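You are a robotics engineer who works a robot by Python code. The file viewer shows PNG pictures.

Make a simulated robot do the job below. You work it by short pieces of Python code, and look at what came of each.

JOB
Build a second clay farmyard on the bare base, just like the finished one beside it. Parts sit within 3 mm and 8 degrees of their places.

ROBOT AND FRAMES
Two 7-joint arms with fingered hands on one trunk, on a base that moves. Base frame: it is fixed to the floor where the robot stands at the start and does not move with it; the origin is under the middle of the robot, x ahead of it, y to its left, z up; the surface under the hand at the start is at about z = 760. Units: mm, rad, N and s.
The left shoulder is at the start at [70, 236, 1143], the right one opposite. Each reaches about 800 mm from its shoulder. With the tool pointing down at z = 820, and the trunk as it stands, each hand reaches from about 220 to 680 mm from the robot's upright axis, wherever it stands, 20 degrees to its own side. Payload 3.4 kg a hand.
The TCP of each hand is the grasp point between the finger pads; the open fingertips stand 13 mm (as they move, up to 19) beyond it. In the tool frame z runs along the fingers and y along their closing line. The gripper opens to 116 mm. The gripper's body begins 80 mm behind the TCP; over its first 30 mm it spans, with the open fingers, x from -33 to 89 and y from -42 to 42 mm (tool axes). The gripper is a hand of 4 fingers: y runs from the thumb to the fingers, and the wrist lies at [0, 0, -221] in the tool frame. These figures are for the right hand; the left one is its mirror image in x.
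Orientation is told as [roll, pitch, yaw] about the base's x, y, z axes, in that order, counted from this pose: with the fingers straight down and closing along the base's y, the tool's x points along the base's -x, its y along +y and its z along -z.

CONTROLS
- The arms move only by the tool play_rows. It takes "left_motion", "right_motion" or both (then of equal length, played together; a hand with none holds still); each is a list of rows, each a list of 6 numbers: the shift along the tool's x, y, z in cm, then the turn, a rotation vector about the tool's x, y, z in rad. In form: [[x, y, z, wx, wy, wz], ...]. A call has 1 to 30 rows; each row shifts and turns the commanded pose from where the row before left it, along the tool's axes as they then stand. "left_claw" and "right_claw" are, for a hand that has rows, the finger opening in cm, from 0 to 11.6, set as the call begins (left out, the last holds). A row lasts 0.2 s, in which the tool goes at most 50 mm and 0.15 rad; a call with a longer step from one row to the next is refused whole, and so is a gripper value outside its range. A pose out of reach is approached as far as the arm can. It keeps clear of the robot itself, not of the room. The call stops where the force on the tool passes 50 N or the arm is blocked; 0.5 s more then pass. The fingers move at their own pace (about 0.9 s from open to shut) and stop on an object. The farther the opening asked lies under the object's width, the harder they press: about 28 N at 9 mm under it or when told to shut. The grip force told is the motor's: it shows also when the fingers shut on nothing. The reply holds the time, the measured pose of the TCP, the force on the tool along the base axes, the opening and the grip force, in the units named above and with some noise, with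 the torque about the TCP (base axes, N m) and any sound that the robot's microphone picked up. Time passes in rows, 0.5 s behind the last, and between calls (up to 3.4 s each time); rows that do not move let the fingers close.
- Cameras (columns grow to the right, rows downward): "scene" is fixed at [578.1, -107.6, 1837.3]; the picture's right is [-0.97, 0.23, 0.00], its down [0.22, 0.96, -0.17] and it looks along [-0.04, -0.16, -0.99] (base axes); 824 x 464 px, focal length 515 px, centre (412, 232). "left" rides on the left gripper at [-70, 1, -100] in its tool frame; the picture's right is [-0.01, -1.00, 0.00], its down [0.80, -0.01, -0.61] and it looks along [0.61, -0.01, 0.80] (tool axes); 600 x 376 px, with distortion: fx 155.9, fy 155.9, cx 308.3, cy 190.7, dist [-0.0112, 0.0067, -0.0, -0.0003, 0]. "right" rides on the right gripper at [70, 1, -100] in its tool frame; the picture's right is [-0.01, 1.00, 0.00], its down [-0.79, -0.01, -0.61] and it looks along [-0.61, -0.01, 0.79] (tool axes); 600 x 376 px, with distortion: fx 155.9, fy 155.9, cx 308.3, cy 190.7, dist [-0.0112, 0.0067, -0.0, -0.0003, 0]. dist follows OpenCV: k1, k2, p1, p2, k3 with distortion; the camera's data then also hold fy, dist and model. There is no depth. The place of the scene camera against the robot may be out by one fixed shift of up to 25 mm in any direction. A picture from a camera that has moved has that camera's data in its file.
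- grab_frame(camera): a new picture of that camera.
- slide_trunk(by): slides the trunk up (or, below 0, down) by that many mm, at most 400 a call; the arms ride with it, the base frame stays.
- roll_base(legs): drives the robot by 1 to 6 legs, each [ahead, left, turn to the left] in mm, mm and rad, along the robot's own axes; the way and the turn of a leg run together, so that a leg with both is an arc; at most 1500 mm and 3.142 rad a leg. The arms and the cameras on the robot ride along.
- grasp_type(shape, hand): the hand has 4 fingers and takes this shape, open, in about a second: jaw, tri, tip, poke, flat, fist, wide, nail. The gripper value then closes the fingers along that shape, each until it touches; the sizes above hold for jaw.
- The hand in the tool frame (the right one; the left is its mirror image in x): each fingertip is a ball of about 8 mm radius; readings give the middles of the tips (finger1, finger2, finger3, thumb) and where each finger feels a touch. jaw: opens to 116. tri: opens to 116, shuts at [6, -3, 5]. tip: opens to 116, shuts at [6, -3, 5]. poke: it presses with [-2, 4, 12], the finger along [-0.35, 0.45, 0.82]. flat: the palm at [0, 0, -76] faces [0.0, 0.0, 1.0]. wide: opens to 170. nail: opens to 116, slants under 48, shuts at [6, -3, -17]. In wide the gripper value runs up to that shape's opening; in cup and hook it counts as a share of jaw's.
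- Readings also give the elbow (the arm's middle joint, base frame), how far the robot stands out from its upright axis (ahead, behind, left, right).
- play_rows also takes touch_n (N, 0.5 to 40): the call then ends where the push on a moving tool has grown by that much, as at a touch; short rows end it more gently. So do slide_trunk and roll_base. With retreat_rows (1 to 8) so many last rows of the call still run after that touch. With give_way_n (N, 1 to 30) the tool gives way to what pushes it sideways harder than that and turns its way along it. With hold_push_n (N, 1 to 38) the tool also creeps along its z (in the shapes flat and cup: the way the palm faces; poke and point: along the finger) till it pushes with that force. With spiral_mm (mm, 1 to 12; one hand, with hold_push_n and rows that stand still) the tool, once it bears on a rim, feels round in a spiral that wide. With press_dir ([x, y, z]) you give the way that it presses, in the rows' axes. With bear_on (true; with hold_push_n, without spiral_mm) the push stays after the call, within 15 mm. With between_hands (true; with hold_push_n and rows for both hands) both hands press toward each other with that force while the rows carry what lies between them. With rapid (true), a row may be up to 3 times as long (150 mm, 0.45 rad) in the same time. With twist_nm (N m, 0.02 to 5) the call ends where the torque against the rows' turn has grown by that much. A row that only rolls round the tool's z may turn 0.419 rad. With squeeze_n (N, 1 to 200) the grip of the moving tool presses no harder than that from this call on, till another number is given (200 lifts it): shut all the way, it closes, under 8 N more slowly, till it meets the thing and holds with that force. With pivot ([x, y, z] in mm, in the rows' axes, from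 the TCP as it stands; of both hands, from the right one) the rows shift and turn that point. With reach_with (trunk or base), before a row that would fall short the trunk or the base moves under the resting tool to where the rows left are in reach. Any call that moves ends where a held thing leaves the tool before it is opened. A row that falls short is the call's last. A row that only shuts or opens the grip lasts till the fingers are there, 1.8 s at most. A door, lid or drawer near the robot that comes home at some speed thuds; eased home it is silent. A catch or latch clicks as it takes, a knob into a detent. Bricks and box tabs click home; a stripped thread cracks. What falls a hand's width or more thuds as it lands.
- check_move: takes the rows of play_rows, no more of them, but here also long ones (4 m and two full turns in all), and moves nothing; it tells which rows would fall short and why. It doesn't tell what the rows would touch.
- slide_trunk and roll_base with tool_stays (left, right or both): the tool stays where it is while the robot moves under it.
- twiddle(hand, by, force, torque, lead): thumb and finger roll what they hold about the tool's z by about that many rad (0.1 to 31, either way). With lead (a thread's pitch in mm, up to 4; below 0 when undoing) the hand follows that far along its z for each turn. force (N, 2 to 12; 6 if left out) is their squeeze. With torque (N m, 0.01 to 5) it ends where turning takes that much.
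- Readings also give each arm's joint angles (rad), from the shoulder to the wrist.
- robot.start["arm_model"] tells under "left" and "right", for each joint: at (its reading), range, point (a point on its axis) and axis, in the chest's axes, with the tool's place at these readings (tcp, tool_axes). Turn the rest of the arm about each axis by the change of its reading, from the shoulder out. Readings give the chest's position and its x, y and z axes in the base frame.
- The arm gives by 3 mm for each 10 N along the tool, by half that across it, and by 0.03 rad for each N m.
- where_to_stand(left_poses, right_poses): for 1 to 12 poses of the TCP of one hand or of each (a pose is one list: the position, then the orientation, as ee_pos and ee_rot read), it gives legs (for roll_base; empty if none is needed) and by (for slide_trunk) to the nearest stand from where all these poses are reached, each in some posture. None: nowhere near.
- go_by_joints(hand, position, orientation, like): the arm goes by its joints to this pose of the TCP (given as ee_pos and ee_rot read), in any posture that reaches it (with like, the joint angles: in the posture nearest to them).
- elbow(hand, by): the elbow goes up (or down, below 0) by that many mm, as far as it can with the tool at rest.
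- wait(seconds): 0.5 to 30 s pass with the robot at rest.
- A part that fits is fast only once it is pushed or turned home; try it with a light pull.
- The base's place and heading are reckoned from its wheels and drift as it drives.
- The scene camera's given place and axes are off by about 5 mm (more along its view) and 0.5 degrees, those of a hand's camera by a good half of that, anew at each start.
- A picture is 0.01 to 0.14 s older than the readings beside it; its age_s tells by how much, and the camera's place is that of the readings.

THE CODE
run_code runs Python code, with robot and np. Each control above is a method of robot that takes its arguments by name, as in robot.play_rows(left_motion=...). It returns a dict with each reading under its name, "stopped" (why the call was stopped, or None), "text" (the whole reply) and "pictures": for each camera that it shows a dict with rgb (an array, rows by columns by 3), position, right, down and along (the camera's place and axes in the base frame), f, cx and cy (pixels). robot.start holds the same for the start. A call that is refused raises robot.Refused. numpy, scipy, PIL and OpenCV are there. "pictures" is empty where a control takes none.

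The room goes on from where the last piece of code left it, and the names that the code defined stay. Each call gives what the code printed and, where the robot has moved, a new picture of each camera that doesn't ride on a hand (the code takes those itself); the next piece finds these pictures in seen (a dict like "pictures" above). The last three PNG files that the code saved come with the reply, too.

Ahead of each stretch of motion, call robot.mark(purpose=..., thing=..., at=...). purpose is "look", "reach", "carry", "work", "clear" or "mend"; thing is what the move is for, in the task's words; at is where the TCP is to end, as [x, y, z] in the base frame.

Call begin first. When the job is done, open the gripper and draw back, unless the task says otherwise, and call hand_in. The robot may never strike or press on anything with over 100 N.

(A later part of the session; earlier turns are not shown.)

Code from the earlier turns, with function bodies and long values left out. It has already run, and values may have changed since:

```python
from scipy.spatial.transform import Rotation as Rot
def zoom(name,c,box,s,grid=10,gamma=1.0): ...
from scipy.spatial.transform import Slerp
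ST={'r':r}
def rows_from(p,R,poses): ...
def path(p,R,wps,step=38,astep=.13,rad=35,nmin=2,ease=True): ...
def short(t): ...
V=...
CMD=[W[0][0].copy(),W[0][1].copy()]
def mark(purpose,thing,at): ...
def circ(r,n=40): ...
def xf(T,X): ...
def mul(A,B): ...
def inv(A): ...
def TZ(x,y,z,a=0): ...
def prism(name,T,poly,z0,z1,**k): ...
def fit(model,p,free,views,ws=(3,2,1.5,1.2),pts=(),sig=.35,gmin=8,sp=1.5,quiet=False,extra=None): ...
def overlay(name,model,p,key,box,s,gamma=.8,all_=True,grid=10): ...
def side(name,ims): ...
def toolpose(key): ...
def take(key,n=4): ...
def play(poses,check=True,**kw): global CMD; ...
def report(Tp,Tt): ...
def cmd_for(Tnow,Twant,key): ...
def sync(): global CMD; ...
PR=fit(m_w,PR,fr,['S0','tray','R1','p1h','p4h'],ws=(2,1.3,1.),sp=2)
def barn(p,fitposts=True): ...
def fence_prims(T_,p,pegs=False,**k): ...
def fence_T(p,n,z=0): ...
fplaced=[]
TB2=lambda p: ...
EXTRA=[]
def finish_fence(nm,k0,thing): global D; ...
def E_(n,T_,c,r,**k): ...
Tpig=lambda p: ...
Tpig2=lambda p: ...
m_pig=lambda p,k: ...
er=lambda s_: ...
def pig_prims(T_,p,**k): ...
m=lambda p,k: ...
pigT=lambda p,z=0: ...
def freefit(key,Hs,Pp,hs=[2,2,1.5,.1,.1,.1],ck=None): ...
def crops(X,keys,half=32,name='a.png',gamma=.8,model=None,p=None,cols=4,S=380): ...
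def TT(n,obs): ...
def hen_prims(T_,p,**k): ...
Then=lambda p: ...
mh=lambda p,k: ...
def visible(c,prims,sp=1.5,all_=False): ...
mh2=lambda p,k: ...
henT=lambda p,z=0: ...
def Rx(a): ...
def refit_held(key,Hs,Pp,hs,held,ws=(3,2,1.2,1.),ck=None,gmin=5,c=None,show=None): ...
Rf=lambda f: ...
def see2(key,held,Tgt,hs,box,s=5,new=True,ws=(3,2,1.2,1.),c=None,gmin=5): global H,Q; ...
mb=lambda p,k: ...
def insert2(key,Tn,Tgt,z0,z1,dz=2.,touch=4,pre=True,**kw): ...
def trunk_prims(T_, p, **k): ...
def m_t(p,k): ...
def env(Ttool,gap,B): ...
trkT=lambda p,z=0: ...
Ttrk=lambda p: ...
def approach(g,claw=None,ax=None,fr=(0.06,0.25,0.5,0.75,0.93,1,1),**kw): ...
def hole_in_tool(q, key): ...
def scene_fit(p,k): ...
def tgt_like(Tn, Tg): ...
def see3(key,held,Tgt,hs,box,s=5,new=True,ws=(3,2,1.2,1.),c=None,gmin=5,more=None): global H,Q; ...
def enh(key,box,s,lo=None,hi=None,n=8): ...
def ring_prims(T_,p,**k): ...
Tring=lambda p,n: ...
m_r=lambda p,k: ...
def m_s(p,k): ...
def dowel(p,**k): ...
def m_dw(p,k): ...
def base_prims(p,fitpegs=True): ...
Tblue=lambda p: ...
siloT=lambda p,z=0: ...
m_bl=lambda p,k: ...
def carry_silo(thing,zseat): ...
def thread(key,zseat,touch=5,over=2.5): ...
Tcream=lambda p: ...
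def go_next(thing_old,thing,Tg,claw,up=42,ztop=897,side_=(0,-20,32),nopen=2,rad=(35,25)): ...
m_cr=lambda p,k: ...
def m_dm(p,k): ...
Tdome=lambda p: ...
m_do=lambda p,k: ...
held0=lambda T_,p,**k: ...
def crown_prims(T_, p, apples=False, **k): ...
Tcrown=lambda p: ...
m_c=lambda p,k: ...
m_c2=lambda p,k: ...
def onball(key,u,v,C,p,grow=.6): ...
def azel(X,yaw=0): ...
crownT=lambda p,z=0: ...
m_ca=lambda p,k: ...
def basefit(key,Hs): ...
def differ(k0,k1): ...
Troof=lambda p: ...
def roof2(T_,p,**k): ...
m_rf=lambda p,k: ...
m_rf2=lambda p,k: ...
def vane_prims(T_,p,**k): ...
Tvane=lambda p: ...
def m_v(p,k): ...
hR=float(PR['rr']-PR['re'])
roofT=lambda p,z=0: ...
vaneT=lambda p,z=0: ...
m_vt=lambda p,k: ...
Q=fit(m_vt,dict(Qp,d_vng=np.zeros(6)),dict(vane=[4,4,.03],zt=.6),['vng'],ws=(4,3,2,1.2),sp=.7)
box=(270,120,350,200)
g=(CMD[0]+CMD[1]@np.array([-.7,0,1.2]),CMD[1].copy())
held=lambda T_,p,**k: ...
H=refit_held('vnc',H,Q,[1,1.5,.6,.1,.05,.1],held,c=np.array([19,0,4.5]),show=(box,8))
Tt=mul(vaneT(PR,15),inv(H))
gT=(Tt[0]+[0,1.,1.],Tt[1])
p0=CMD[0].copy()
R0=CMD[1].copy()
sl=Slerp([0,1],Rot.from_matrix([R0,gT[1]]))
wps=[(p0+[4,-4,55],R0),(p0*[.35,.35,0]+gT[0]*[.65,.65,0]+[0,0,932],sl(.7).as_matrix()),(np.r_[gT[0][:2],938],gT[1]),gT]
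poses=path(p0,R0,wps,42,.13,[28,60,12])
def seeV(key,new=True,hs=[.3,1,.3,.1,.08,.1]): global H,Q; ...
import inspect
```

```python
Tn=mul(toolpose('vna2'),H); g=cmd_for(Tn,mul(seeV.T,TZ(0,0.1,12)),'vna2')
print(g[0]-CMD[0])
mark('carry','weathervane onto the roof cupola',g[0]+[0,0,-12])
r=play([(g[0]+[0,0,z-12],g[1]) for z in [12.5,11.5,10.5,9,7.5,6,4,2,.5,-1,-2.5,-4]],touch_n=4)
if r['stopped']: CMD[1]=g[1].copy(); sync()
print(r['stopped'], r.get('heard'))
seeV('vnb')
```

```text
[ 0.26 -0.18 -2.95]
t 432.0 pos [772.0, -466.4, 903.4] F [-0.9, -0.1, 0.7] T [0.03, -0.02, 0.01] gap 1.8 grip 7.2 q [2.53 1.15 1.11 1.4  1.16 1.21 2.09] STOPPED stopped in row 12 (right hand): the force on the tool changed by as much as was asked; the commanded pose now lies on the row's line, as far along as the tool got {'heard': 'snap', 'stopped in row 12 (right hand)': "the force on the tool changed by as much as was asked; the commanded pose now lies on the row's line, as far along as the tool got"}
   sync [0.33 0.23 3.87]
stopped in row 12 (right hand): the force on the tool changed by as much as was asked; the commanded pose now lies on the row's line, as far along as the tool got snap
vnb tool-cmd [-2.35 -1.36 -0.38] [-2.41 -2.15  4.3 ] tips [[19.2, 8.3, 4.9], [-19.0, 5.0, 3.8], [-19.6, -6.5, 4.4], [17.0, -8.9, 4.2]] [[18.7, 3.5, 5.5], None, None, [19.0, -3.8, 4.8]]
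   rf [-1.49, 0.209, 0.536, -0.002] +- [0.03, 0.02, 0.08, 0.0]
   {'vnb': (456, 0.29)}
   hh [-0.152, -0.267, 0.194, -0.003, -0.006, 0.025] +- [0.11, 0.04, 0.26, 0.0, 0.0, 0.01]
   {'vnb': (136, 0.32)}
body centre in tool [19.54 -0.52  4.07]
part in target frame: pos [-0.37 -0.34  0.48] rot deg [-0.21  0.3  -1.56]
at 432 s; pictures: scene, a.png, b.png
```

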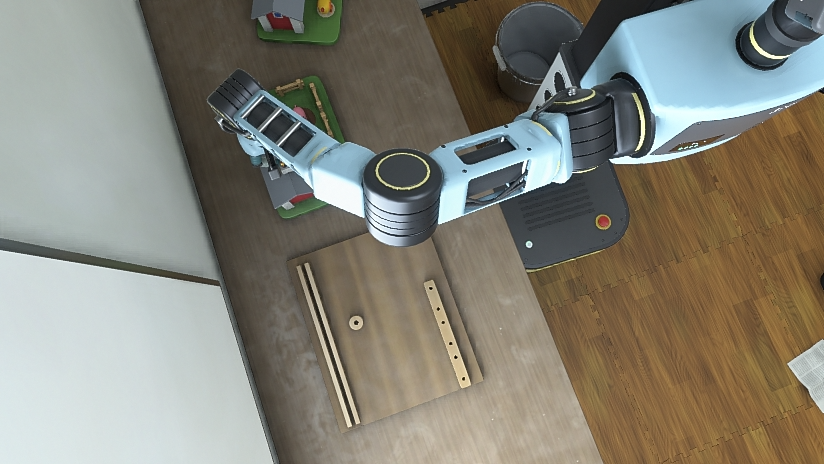

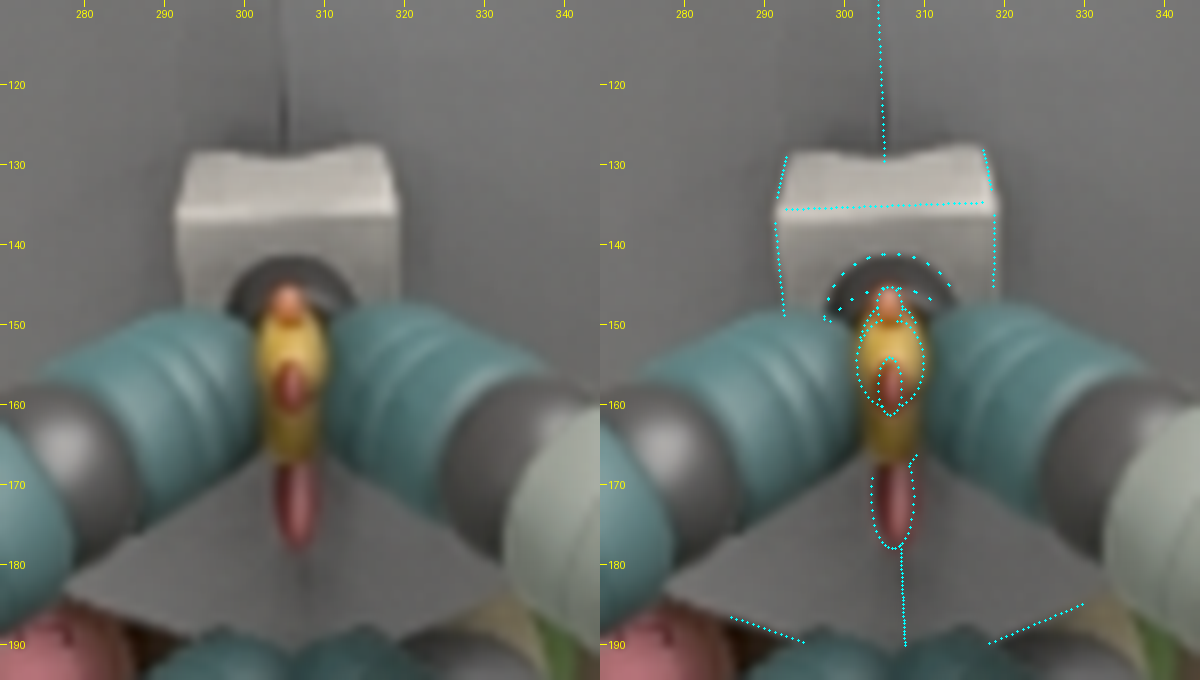

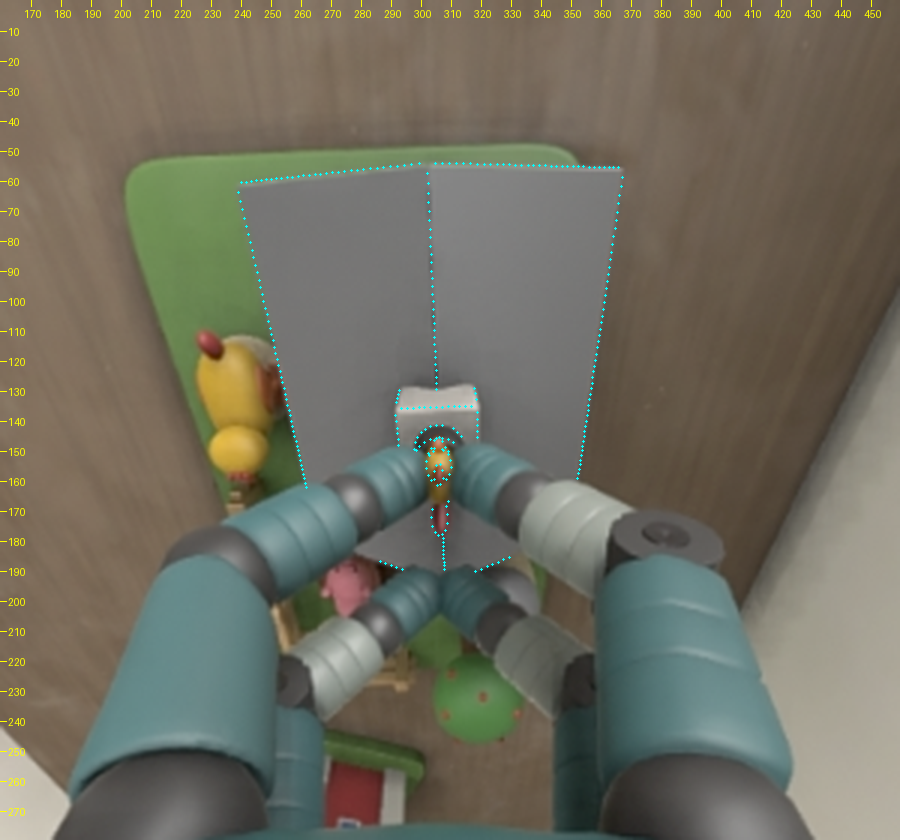

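```python
p0,R0=CMD[0].copy(),CMD[1].copy()
mark('clear','weathervane',p0+[0,0,48])
r=play([(p0+[0,0,z],R0) for z in [0,0,0,3,10,22,36,48]],right_claw=2.4)
print(r['stopped'], r.get('heard'))
take('vnc')
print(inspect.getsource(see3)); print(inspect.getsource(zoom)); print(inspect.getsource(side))
side('a.png',[zoom(None,V['vnc'],(220,40,400,260),5,gamma=.85)])
print(list(V.keys()))
```

```text
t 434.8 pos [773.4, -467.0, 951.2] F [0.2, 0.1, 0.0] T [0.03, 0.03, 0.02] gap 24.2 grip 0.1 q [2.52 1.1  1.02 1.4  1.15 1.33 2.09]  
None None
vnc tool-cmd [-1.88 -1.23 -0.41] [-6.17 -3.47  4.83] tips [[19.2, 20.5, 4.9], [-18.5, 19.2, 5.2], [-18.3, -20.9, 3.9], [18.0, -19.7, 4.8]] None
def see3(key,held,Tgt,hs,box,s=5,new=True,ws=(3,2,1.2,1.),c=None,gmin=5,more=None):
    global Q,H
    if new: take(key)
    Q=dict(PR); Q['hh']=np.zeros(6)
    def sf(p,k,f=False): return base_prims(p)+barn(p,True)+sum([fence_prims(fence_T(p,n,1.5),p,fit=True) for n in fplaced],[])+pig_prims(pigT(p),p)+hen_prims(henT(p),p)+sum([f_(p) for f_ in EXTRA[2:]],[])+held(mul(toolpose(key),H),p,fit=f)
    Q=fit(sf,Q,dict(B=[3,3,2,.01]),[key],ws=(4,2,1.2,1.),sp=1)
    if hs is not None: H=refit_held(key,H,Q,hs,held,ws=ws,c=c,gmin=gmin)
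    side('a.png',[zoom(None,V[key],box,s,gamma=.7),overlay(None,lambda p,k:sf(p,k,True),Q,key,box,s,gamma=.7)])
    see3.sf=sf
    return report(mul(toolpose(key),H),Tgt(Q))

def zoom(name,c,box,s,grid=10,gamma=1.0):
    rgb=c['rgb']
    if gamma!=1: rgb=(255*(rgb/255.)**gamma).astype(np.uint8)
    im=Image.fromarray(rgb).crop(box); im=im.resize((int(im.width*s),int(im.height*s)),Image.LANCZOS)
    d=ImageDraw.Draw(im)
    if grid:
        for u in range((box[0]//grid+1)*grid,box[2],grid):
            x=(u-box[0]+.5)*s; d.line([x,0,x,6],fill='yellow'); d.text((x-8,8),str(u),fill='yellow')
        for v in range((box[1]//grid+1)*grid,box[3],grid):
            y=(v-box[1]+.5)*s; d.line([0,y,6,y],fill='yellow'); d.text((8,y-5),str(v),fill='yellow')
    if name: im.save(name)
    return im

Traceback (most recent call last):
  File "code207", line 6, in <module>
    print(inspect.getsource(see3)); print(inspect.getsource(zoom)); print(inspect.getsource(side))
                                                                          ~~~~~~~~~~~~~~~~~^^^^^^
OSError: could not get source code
at 435 s; pictures: scene
```

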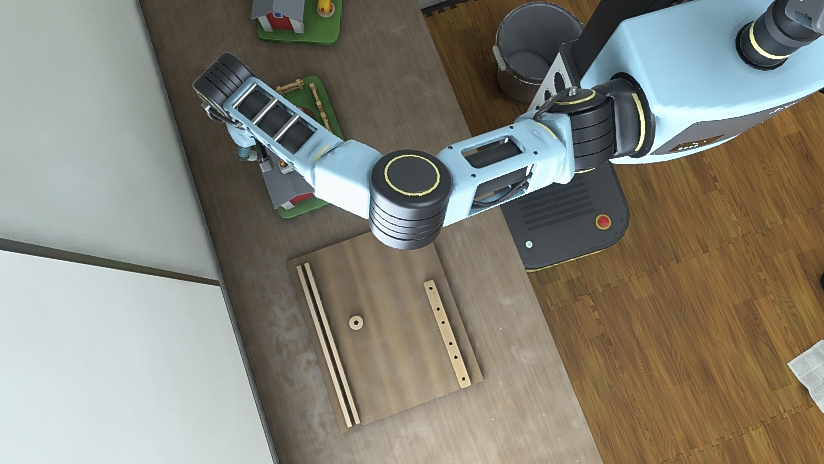

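```python
print(list(V.keys()))
print(len(EXTRA), [getattr(f,'__name__',None) for f in EXTRA])
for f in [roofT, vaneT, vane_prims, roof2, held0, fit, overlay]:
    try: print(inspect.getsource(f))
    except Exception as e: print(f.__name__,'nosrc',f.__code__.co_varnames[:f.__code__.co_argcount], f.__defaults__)
zoom('a.png',V['vnc'],(220,40,400,290),4,gamma=.85)
print({k:np.round(v,3).tolist() for k,v in PR.items() if not k.startswith('d_')})
```

```text
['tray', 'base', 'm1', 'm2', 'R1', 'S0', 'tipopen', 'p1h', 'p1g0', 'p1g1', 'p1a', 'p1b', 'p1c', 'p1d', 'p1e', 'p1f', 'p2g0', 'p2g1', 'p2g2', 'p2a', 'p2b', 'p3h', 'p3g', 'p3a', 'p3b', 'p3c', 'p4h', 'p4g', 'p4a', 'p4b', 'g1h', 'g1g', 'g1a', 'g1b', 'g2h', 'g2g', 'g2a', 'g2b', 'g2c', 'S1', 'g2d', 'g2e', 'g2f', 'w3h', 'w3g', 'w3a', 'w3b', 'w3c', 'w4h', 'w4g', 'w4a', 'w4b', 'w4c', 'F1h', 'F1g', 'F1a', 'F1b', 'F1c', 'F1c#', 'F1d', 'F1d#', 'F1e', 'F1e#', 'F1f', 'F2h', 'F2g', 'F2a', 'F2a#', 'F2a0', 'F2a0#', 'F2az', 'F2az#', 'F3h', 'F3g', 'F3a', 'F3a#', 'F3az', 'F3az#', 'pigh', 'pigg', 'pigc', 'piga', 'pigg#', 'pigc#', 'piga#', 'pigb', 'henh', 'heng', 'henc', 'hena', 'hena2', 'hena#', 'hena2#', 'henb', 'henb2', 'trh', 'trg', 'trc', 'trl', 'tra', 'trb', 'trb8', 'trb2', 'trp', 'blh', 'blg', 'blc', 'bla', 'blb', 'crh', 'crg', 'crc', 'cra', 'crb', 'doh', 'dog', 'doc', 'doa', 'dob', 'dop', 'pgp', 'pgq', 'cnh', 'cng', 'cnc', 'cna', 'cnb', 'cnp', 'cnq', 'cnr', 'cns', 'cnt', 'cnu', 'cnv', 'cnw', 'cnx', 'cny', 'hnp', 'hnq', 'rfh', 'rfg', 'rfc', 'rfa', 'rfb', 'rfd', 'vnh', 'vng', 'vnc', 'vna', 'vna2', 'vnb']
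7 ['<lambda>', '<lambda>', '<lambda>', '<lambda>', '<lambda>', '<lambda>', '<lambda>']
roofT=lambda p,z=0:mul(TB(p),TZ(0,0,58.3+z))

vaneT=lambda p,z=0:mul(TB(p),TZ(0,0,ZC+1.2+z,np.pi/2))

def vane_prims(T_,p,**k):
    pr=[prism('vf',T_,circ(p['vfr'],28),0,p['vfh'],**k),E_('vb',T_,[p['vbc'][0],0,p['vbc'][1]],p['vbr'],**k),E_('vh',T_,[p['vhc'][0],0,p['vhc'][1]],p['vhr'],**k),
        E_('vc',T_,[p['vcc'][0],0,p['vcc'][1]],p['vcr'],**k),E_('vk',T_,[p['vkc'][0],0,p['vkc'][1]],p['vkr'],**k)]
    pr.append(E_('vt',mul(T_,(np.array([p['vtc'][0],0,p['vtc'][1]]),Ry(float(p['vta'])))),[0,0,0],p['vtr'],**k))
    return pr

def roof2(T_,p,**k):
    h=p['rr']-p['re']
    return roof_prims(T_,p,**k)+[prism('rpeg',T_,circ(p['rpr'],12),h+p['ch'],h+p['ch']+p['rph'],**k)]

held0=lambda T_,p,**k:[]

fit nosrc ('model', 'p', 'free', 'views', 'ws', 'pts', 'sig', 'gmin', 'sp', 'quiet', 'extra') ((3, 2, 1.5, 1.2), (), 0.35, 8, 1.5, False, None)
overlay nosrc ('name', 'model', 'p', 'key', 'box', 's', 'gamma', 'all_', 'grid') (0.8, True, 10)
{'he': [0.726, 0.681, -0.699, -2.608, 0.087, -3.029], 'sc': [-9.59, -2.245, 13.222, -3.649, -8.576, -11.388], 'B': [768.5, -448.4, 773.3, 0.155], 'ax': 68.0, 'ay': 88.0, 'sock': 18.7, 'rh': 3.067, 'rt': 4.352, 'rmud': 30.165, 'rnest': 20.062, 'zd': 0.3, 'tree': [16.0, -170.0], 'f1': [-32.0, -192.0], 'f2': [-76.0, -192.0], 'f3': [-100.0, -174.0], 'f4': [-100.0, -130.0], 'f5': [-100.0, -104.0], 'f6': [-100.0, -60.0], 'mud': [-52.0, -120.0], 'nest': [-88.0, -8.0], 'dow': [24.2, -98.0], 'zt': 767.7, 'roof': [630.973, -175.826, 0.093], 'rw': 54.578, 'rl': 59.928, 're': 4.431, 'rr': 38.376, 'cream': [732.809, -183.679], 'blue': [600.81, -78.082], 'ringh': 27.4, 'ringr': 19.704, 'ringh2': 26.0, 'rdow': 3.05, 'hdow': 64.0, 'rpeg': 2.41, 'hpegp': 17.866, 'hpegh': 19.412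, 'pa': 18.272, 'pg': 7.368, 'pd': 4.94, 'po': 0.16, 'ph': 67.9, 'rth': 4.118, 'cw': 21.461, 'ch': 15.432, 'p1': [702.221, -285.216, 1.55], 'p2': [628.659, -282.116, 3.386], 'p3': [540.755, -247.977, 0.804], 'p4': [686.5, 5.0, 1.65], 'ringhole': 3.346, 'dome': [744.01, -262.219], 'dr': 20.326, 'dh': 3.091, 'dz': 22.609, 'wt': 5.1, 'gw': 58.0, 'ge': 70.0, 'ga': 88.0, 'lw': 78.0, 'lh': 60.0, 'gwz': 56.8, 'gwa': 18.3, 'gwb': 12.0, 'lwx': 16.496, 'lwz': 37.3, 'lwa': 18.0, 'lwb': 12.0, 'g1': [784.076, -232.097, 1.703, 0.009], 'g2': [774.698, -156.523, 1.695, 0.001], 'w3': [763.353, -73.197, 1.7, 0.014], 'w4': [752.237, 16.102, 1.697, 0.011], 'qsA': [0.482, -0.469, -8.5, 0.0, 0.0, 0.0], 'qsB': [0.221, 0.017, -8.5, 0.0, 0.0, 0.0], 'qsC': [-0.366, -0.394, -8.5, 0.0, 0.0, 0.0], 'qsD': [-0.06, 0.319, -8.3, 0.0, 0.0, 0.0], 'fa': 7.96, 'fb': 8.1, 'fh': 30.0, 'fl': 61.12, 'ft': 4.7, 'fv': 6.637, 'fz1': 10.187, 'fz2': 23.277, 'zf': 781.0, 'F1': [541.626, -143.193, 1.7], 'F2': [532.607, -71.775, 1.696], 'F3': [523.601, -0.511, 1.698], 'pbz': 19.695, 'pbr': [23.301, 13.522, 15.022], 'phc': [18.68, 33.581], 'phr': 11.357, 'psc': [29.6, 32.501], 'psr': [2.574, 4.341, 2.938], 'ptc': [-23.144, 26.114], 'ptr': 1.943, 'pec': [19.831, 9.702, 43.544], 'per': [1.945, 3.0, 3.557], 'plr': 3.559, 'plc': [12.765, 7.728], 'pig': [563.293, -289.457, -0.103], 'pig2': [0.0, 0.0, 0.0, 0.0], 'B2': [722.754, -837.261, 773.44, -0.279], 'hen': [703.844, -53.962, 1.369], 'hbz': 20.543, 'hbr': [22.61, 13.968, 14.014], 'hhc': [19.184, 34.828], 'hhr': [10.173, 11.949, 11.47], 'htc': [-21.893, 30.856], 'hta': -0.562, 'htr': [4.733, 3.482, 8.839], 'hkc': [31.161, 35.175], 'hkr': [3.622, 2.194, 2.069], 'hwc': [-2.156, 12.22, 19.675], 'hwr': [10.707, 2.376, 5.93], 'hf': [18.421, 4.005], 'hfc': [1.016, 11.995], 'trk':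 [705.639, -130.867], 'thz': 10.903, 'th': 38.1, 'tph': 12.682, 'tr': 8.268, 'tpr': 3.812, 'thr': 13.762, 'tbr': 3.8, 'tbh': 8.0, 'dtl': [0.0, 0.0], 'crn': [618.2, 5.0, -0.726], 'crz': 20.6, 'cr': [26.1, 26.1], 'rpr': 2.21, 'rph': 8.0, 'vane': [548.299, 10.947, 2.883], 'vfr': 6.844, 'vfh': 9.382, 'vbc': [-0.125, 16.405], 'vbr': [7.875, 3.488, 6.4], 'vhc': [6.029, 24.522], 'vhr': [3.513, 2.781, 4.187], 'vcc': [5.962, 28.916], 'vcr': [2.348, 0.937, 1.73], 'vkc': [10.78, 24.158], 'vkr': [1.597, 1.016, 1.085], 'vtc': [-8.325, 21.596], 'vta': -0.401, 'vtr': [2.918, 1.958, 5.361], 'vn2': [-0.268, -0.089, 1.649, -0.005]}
at 435 s; pictures: a.png
```

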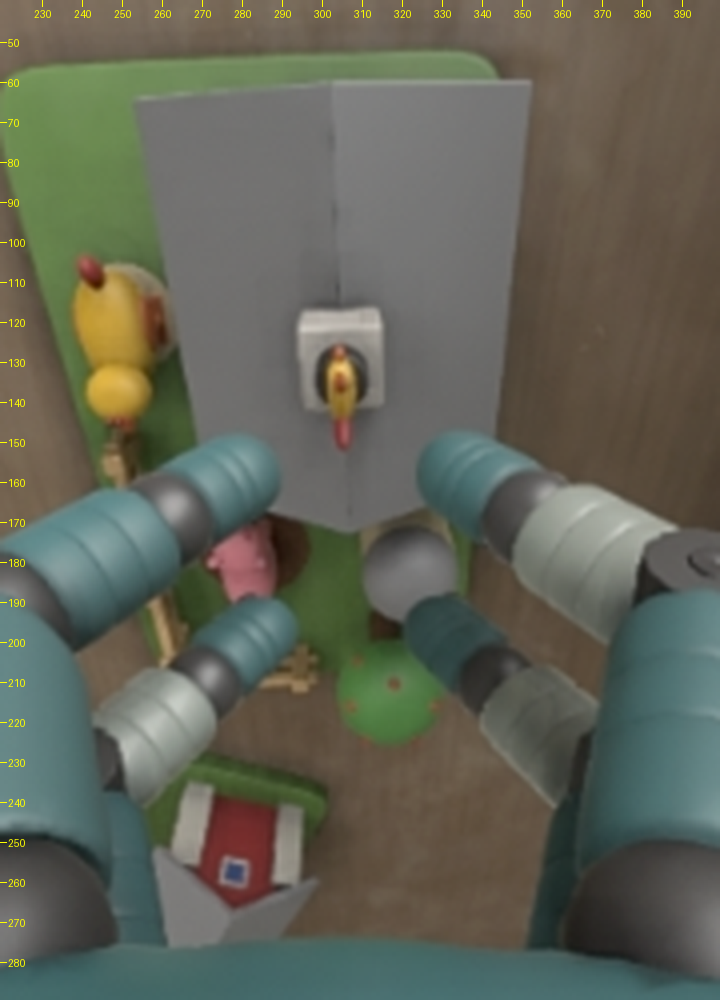

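```python
key='vnc'
def allp(p,k,f=True):
    Tr=mul(roofT(p),TZ(*p['rf']))
    Tv=mul(mul(Tr,TZ(0,0,hR+p['ch']+.7,np.pi/2)),TZ(*p['vv']))
    return base_prims(p)+barn(p,True)+sum([fence_prims(fence_T(p,n,1.5),p,fit=True) for n in fplaced],[])+pig_prims(pigT(p),p)+hen_prims(henT(p),p)+sum([f_(p) for f_ in EXTRA[2:]],[])+roof2(Tr,p)[:2]+vane_prims(Tv,p)
print([[q['name'] if isinstance(q,dict) and 'name' in q else type(q) for q in f_(PR)] for f_ in EXTRA])
Q=dict(PR,rf=np.array([0,0,1.,0]),vv=np.zeros(4))
Q=fit(allp,Q,dict(B=[3,3,2,.01],rf=[3,3,2,.02],vv=[2,2,1,.1]),[key],ws=(4,2.5,1.5,1.2,1.),sp=1)
overlay('a.png',allp,Q,key,(210,40,370,240),5)
```

```text
[[<class 'Ell'>, <class 'Ell'>, <class 'Ell'>, <class 'Ell'>, <class 'Ell'>, <class 'Mesh'>, <class 'Mesh'>, <class 'Ell'>, <class 'Mesh'>, <class 'Mesh'>], [<class 'Ell'>, <class 'Ell'>, <class 'Ell'>, <class 'Ell'>, <class 'Ell'>, <class 'Mesh'>, <class 'Mesh'>, <class 'Ell'>, <class 'Mesh'>, <class 'Mesh'>], [<class 'Mesh'>, <class 'Mesh'>], [<class 'Mesh'>, <class 'Curve'>], [<class 'Mesh'>, <class 'Curve'>], [<class 'Ell'>, <class 'Mesh'>], [<class 'Ell'>, <class 'Ell'>, <class 'Ell'>, <class 'Ell'>, <class 'Ell'>, <class 'Ell'>, <class 'Ell'>, <class 'Ell'>, <class 'Ell'>, <class 'Ell'>, <class 'Ell'>]]
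   B [766.883, -449.137, 773.49, 0.154] +- [0.1, 0.12, 0.23, 0.0]
   rf [-0.126, 0.39, 0.934, 0.0] +- [0.1, 0.12, 0.25, 0.0]
   vv [-0.413, -0.053, 0.09, -0.02] +- [0.22, 0.05, 0.69, 0.01]
   {'vnc': (941, 0.25)}
at 435 s; pictures: a.png
```

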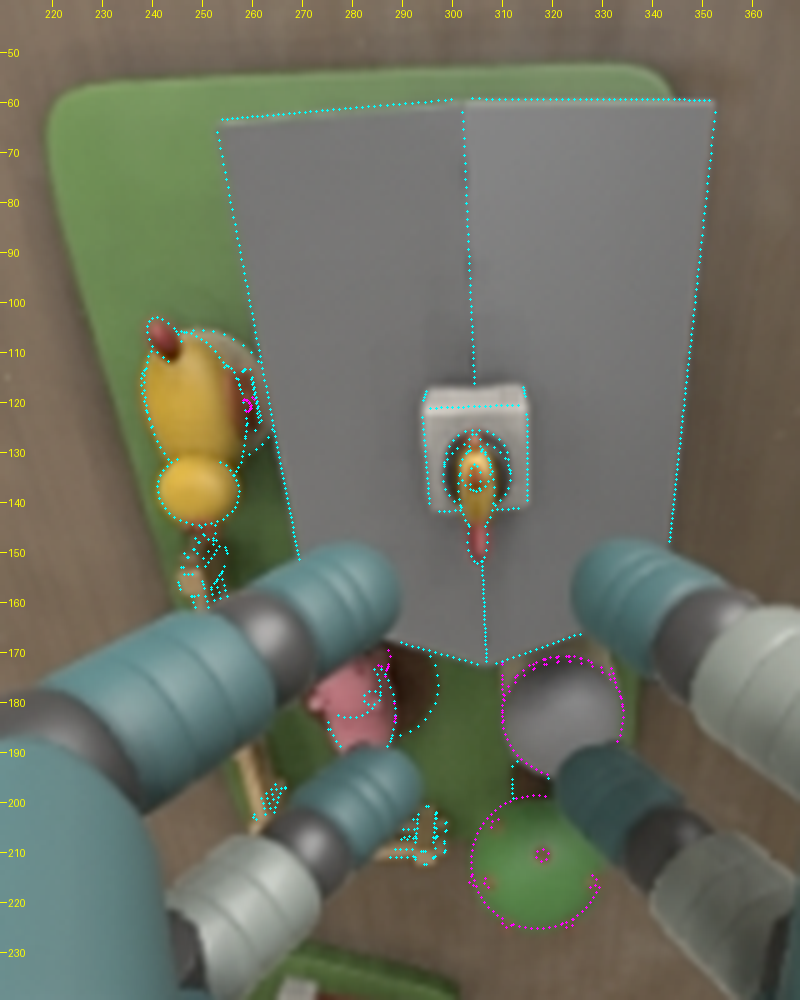

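```python
p0,R0=CMD[0].copy(),CMD[1].copy()
pe=np.array([560.,-500.,1020.])
ts=np.linspace(0,1,11)[1:]
s=ts*ts*(3-2*ts)
c1=p0+np.array([-20,0,65.])
poses=[((1-u)**2*p0+2*u*(1-u)*c1+u*u*pe,R0) for u in s]
print([np.round(np.linalg.norm(b[0]-a[0]),1) for a,b in zip([(p0,R0)]+poses[:-1],poses)])
rows=rows_from(p0,R0,poses)
print(short(robot.check_move(right_motion=rows)['text']))
mark('clear','finished farmyard',pe)
r=play(poses,right_claw=11.6)
take('fin')
zoom('a.png',V['fin'],(300,20,600,376),3,gamma=.85,grid=20)
sc=robot.grab_frame(camera='scene')['pictures']['scene']
zoom('b.png',sc,(220,0,380,230),5,grid=20)
```

```text
[np.float64(3.8), np.float64(10.4), np.float64(16.4), np.float64(22.9), np.float64(30.3), np.float64(36.8), np.float64(40.0), np.float64(37.6), np.float64(28.0), np.float64(10.8)]
every row is in reach
t 437.3 pos [559.2, -499.4, 1020.9] F [-0.6, -0.6, 0.3] T [0.01, -0.01, -0.03] gap 114.4 grip 0.1 q [2.46 0.79 0.71 2.17 1.03 1.36 1.49]  
fin tool-cmd [-1.79 -1.78  0.76] [-6.19 -6.85  4.8 ] tips [[19.1, 67.4, 5.2], [-19.7, 66.5, 4.9], [-18.6, -65.4, 3.8], [18.1, -66.4, 4.4]] None
at 437 s; pictures: scene, a.png, b.png
```

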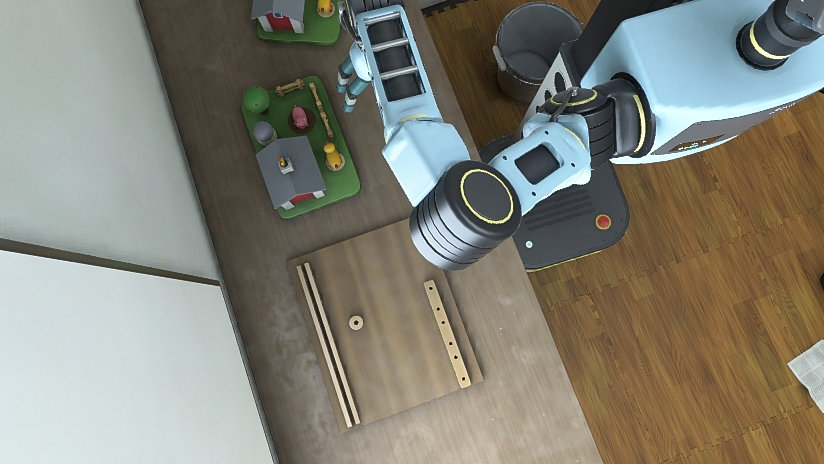

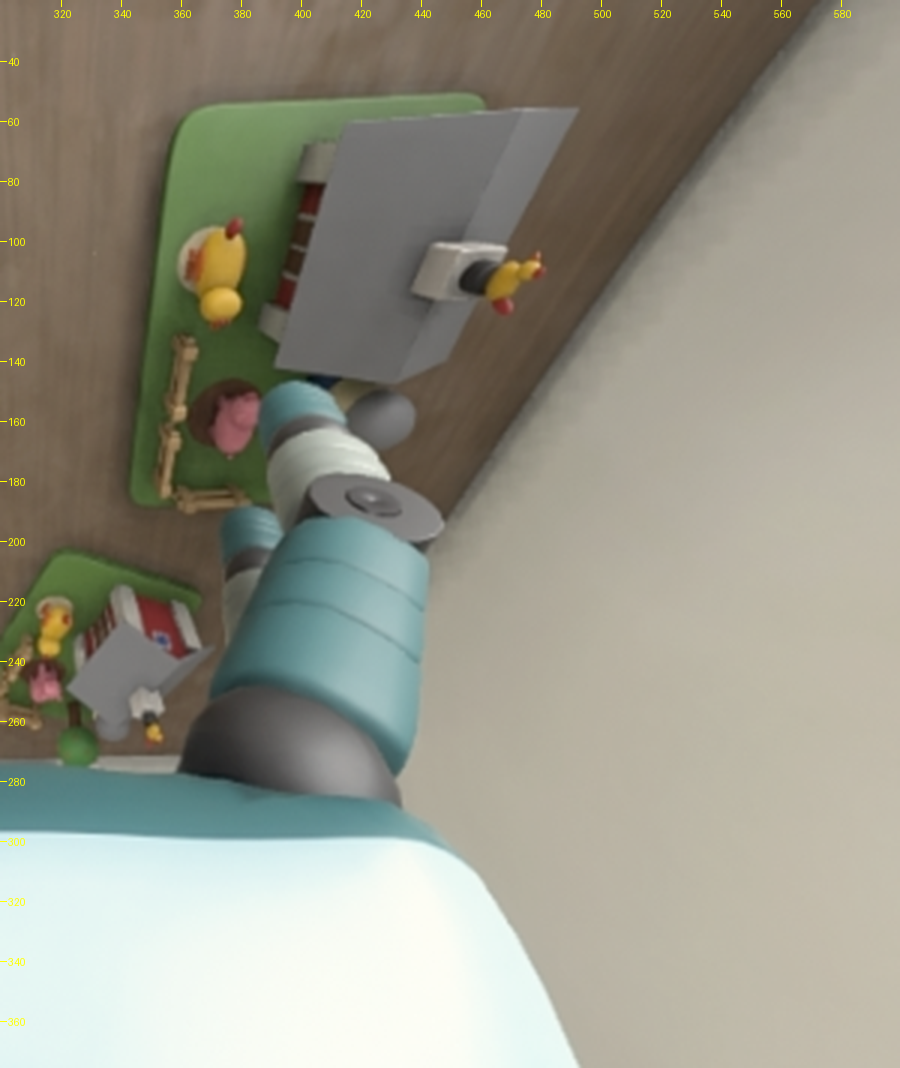

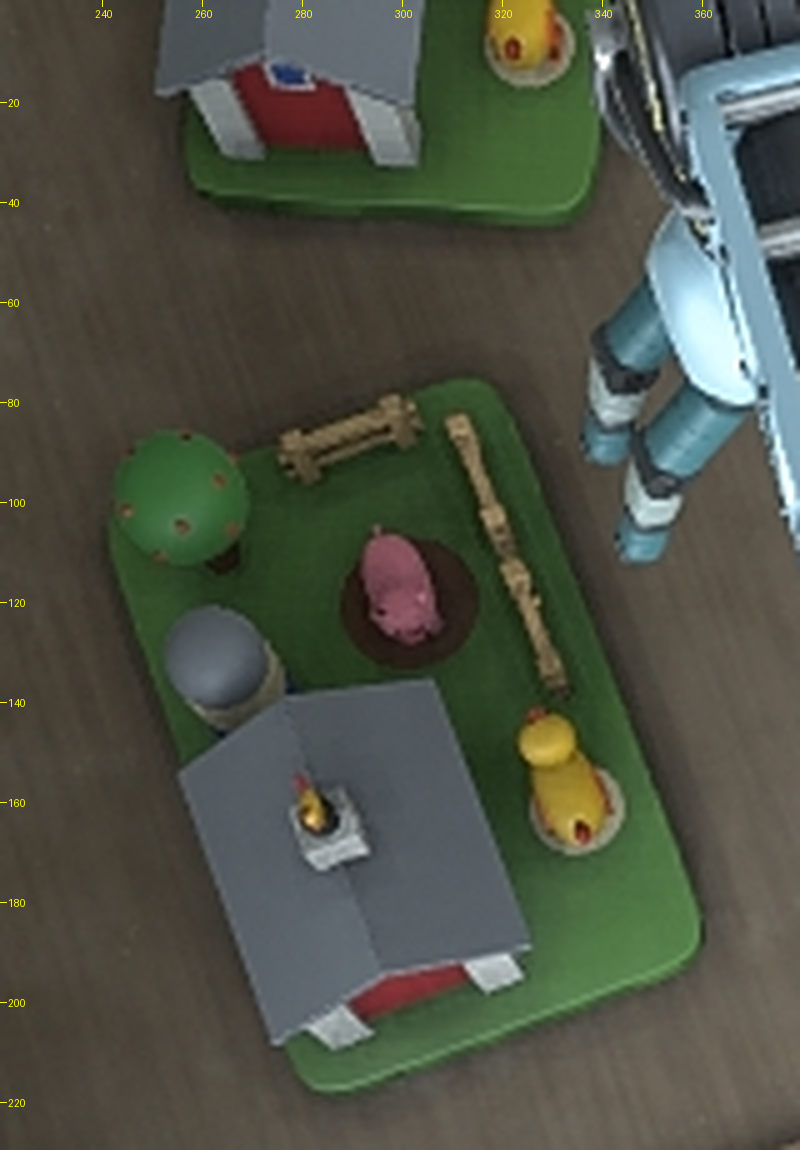

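```python
key='fin'
Q=dict(PR,rf=np.array([0,0,1.,0]),vv=np.zeros(4))
Q=fit(allp,Q,dict(B=[5,5,3,.015],rf=[3,3,2,.02],vv=[2,2,1,.1]),[key],ws=(4,2.5,1.5,1.2,1.),sp=1)
Q2=dict(Q,B=np.array(PR['B2']),rf=np.array([0,0,1.,0]),vv=np.zeros(4))
im1=overlay(None,allp,Q,key,(335,40,500,200),5)
try:
    Q2=fit(allp,Q2,dict(B=[5,5,3,.015]),[key],ws=(3,2,1.2,1.),sp=1)
except Exception as e: print(e)
im2=overlay(None,allp,Q2,key,(285,195,380,285),8)
side('a.png',[im1,im2])
# scene camera
fr=[robot.grab_frame(camera='scene')['pictures']['scene']['rgb'].astype(float) for _ in range(4)]
V['Sf']=dict(V['S0']); V['Sf']={k:v for k,v in V['S0'].items()}
print(V['S0'].keys())
V['Sf']['rgb']=np.mean(fr,0).astype(np.uint8)
s0=robot.start['pictures']['scene']
side('b.png',[zoom(None,s0,(230,0,500,440),2.4,grid=0),zoom(None,V['Sf'],(230,0,500,440),2.4,grid=0)])
```

```text
B [767.997, -449.558, 773.287, 0.156] +- [0.12, 0.09, 0.22, 0.0]
   rf [-1.086, 0.234, 1.407, -0.001] +- [0.17, 0.11, 0.27, 0.0]
   vv [0.007, -0.836, -0.03, -0.006] +- [0.17, 0.71, 0.75, 0.01]
   {'fin': (1292, 0.29)}
   B [720.567, -836.548, 775.81, -0.277] +- [0.16, 0.5, 0.35, 0.0]
   {'fin': (717, 0.34)}
dict_keys(['position', 'right', 'down', 'along', 'f', 'cx', 'cy', 'age_s', 'rgb', 'img', 'spl'])
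at 437 s; pictures: a.png, b.png
```

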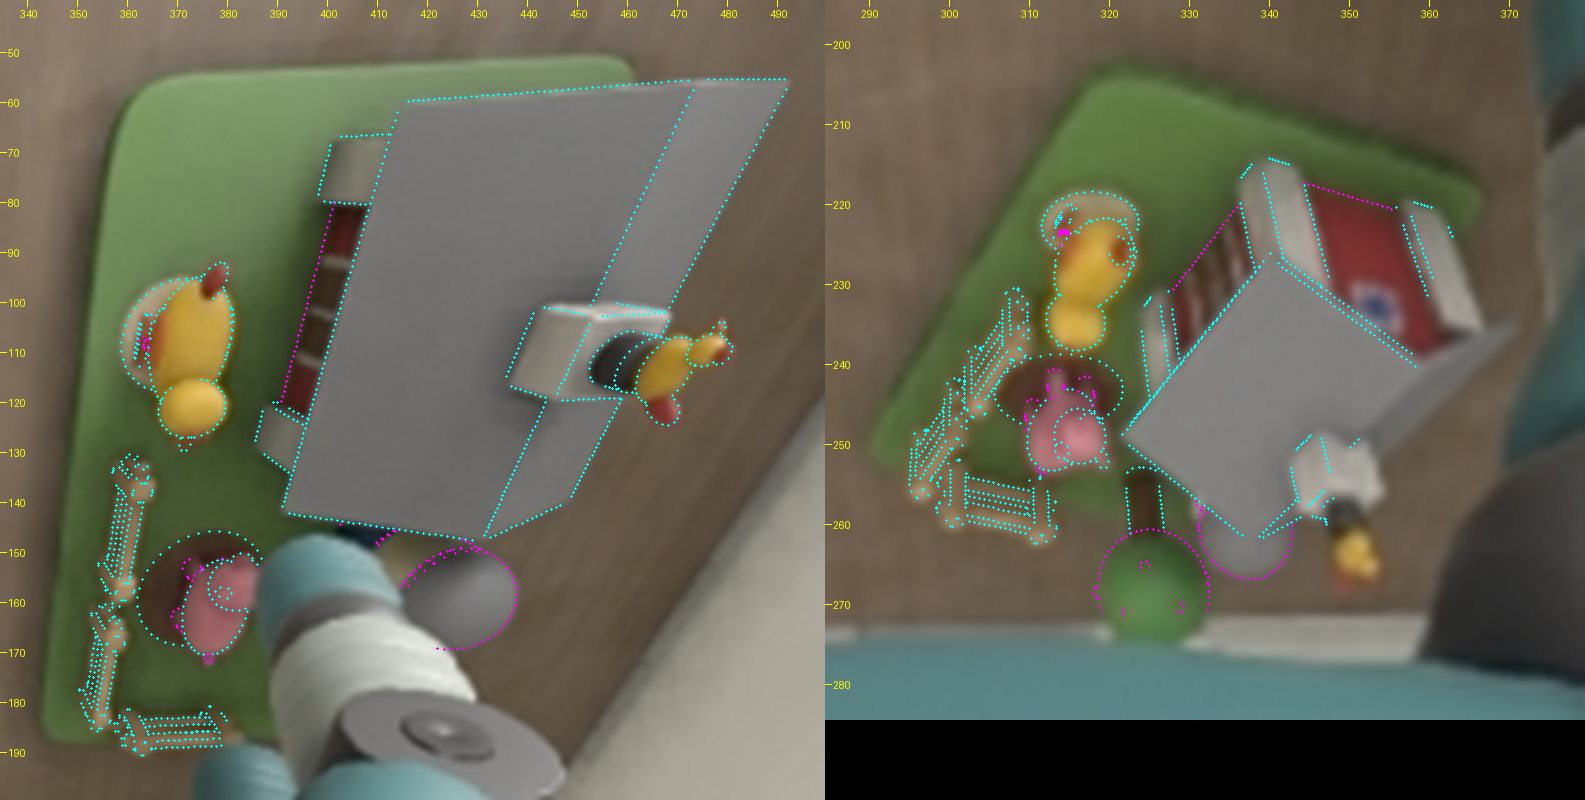

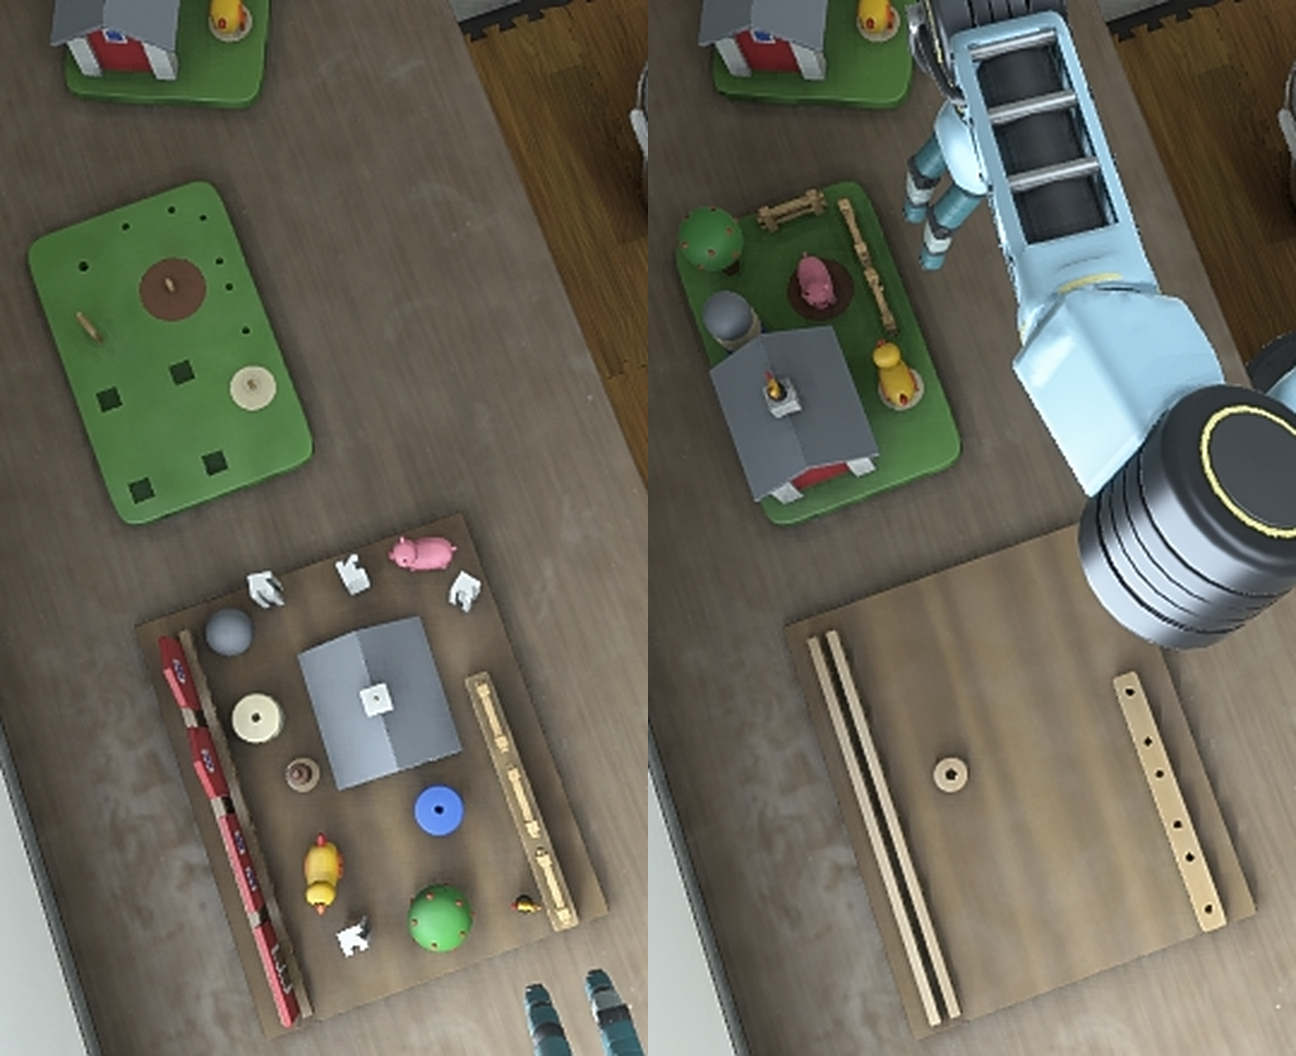

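Request:
hand_in()

```text
Handed in.
```

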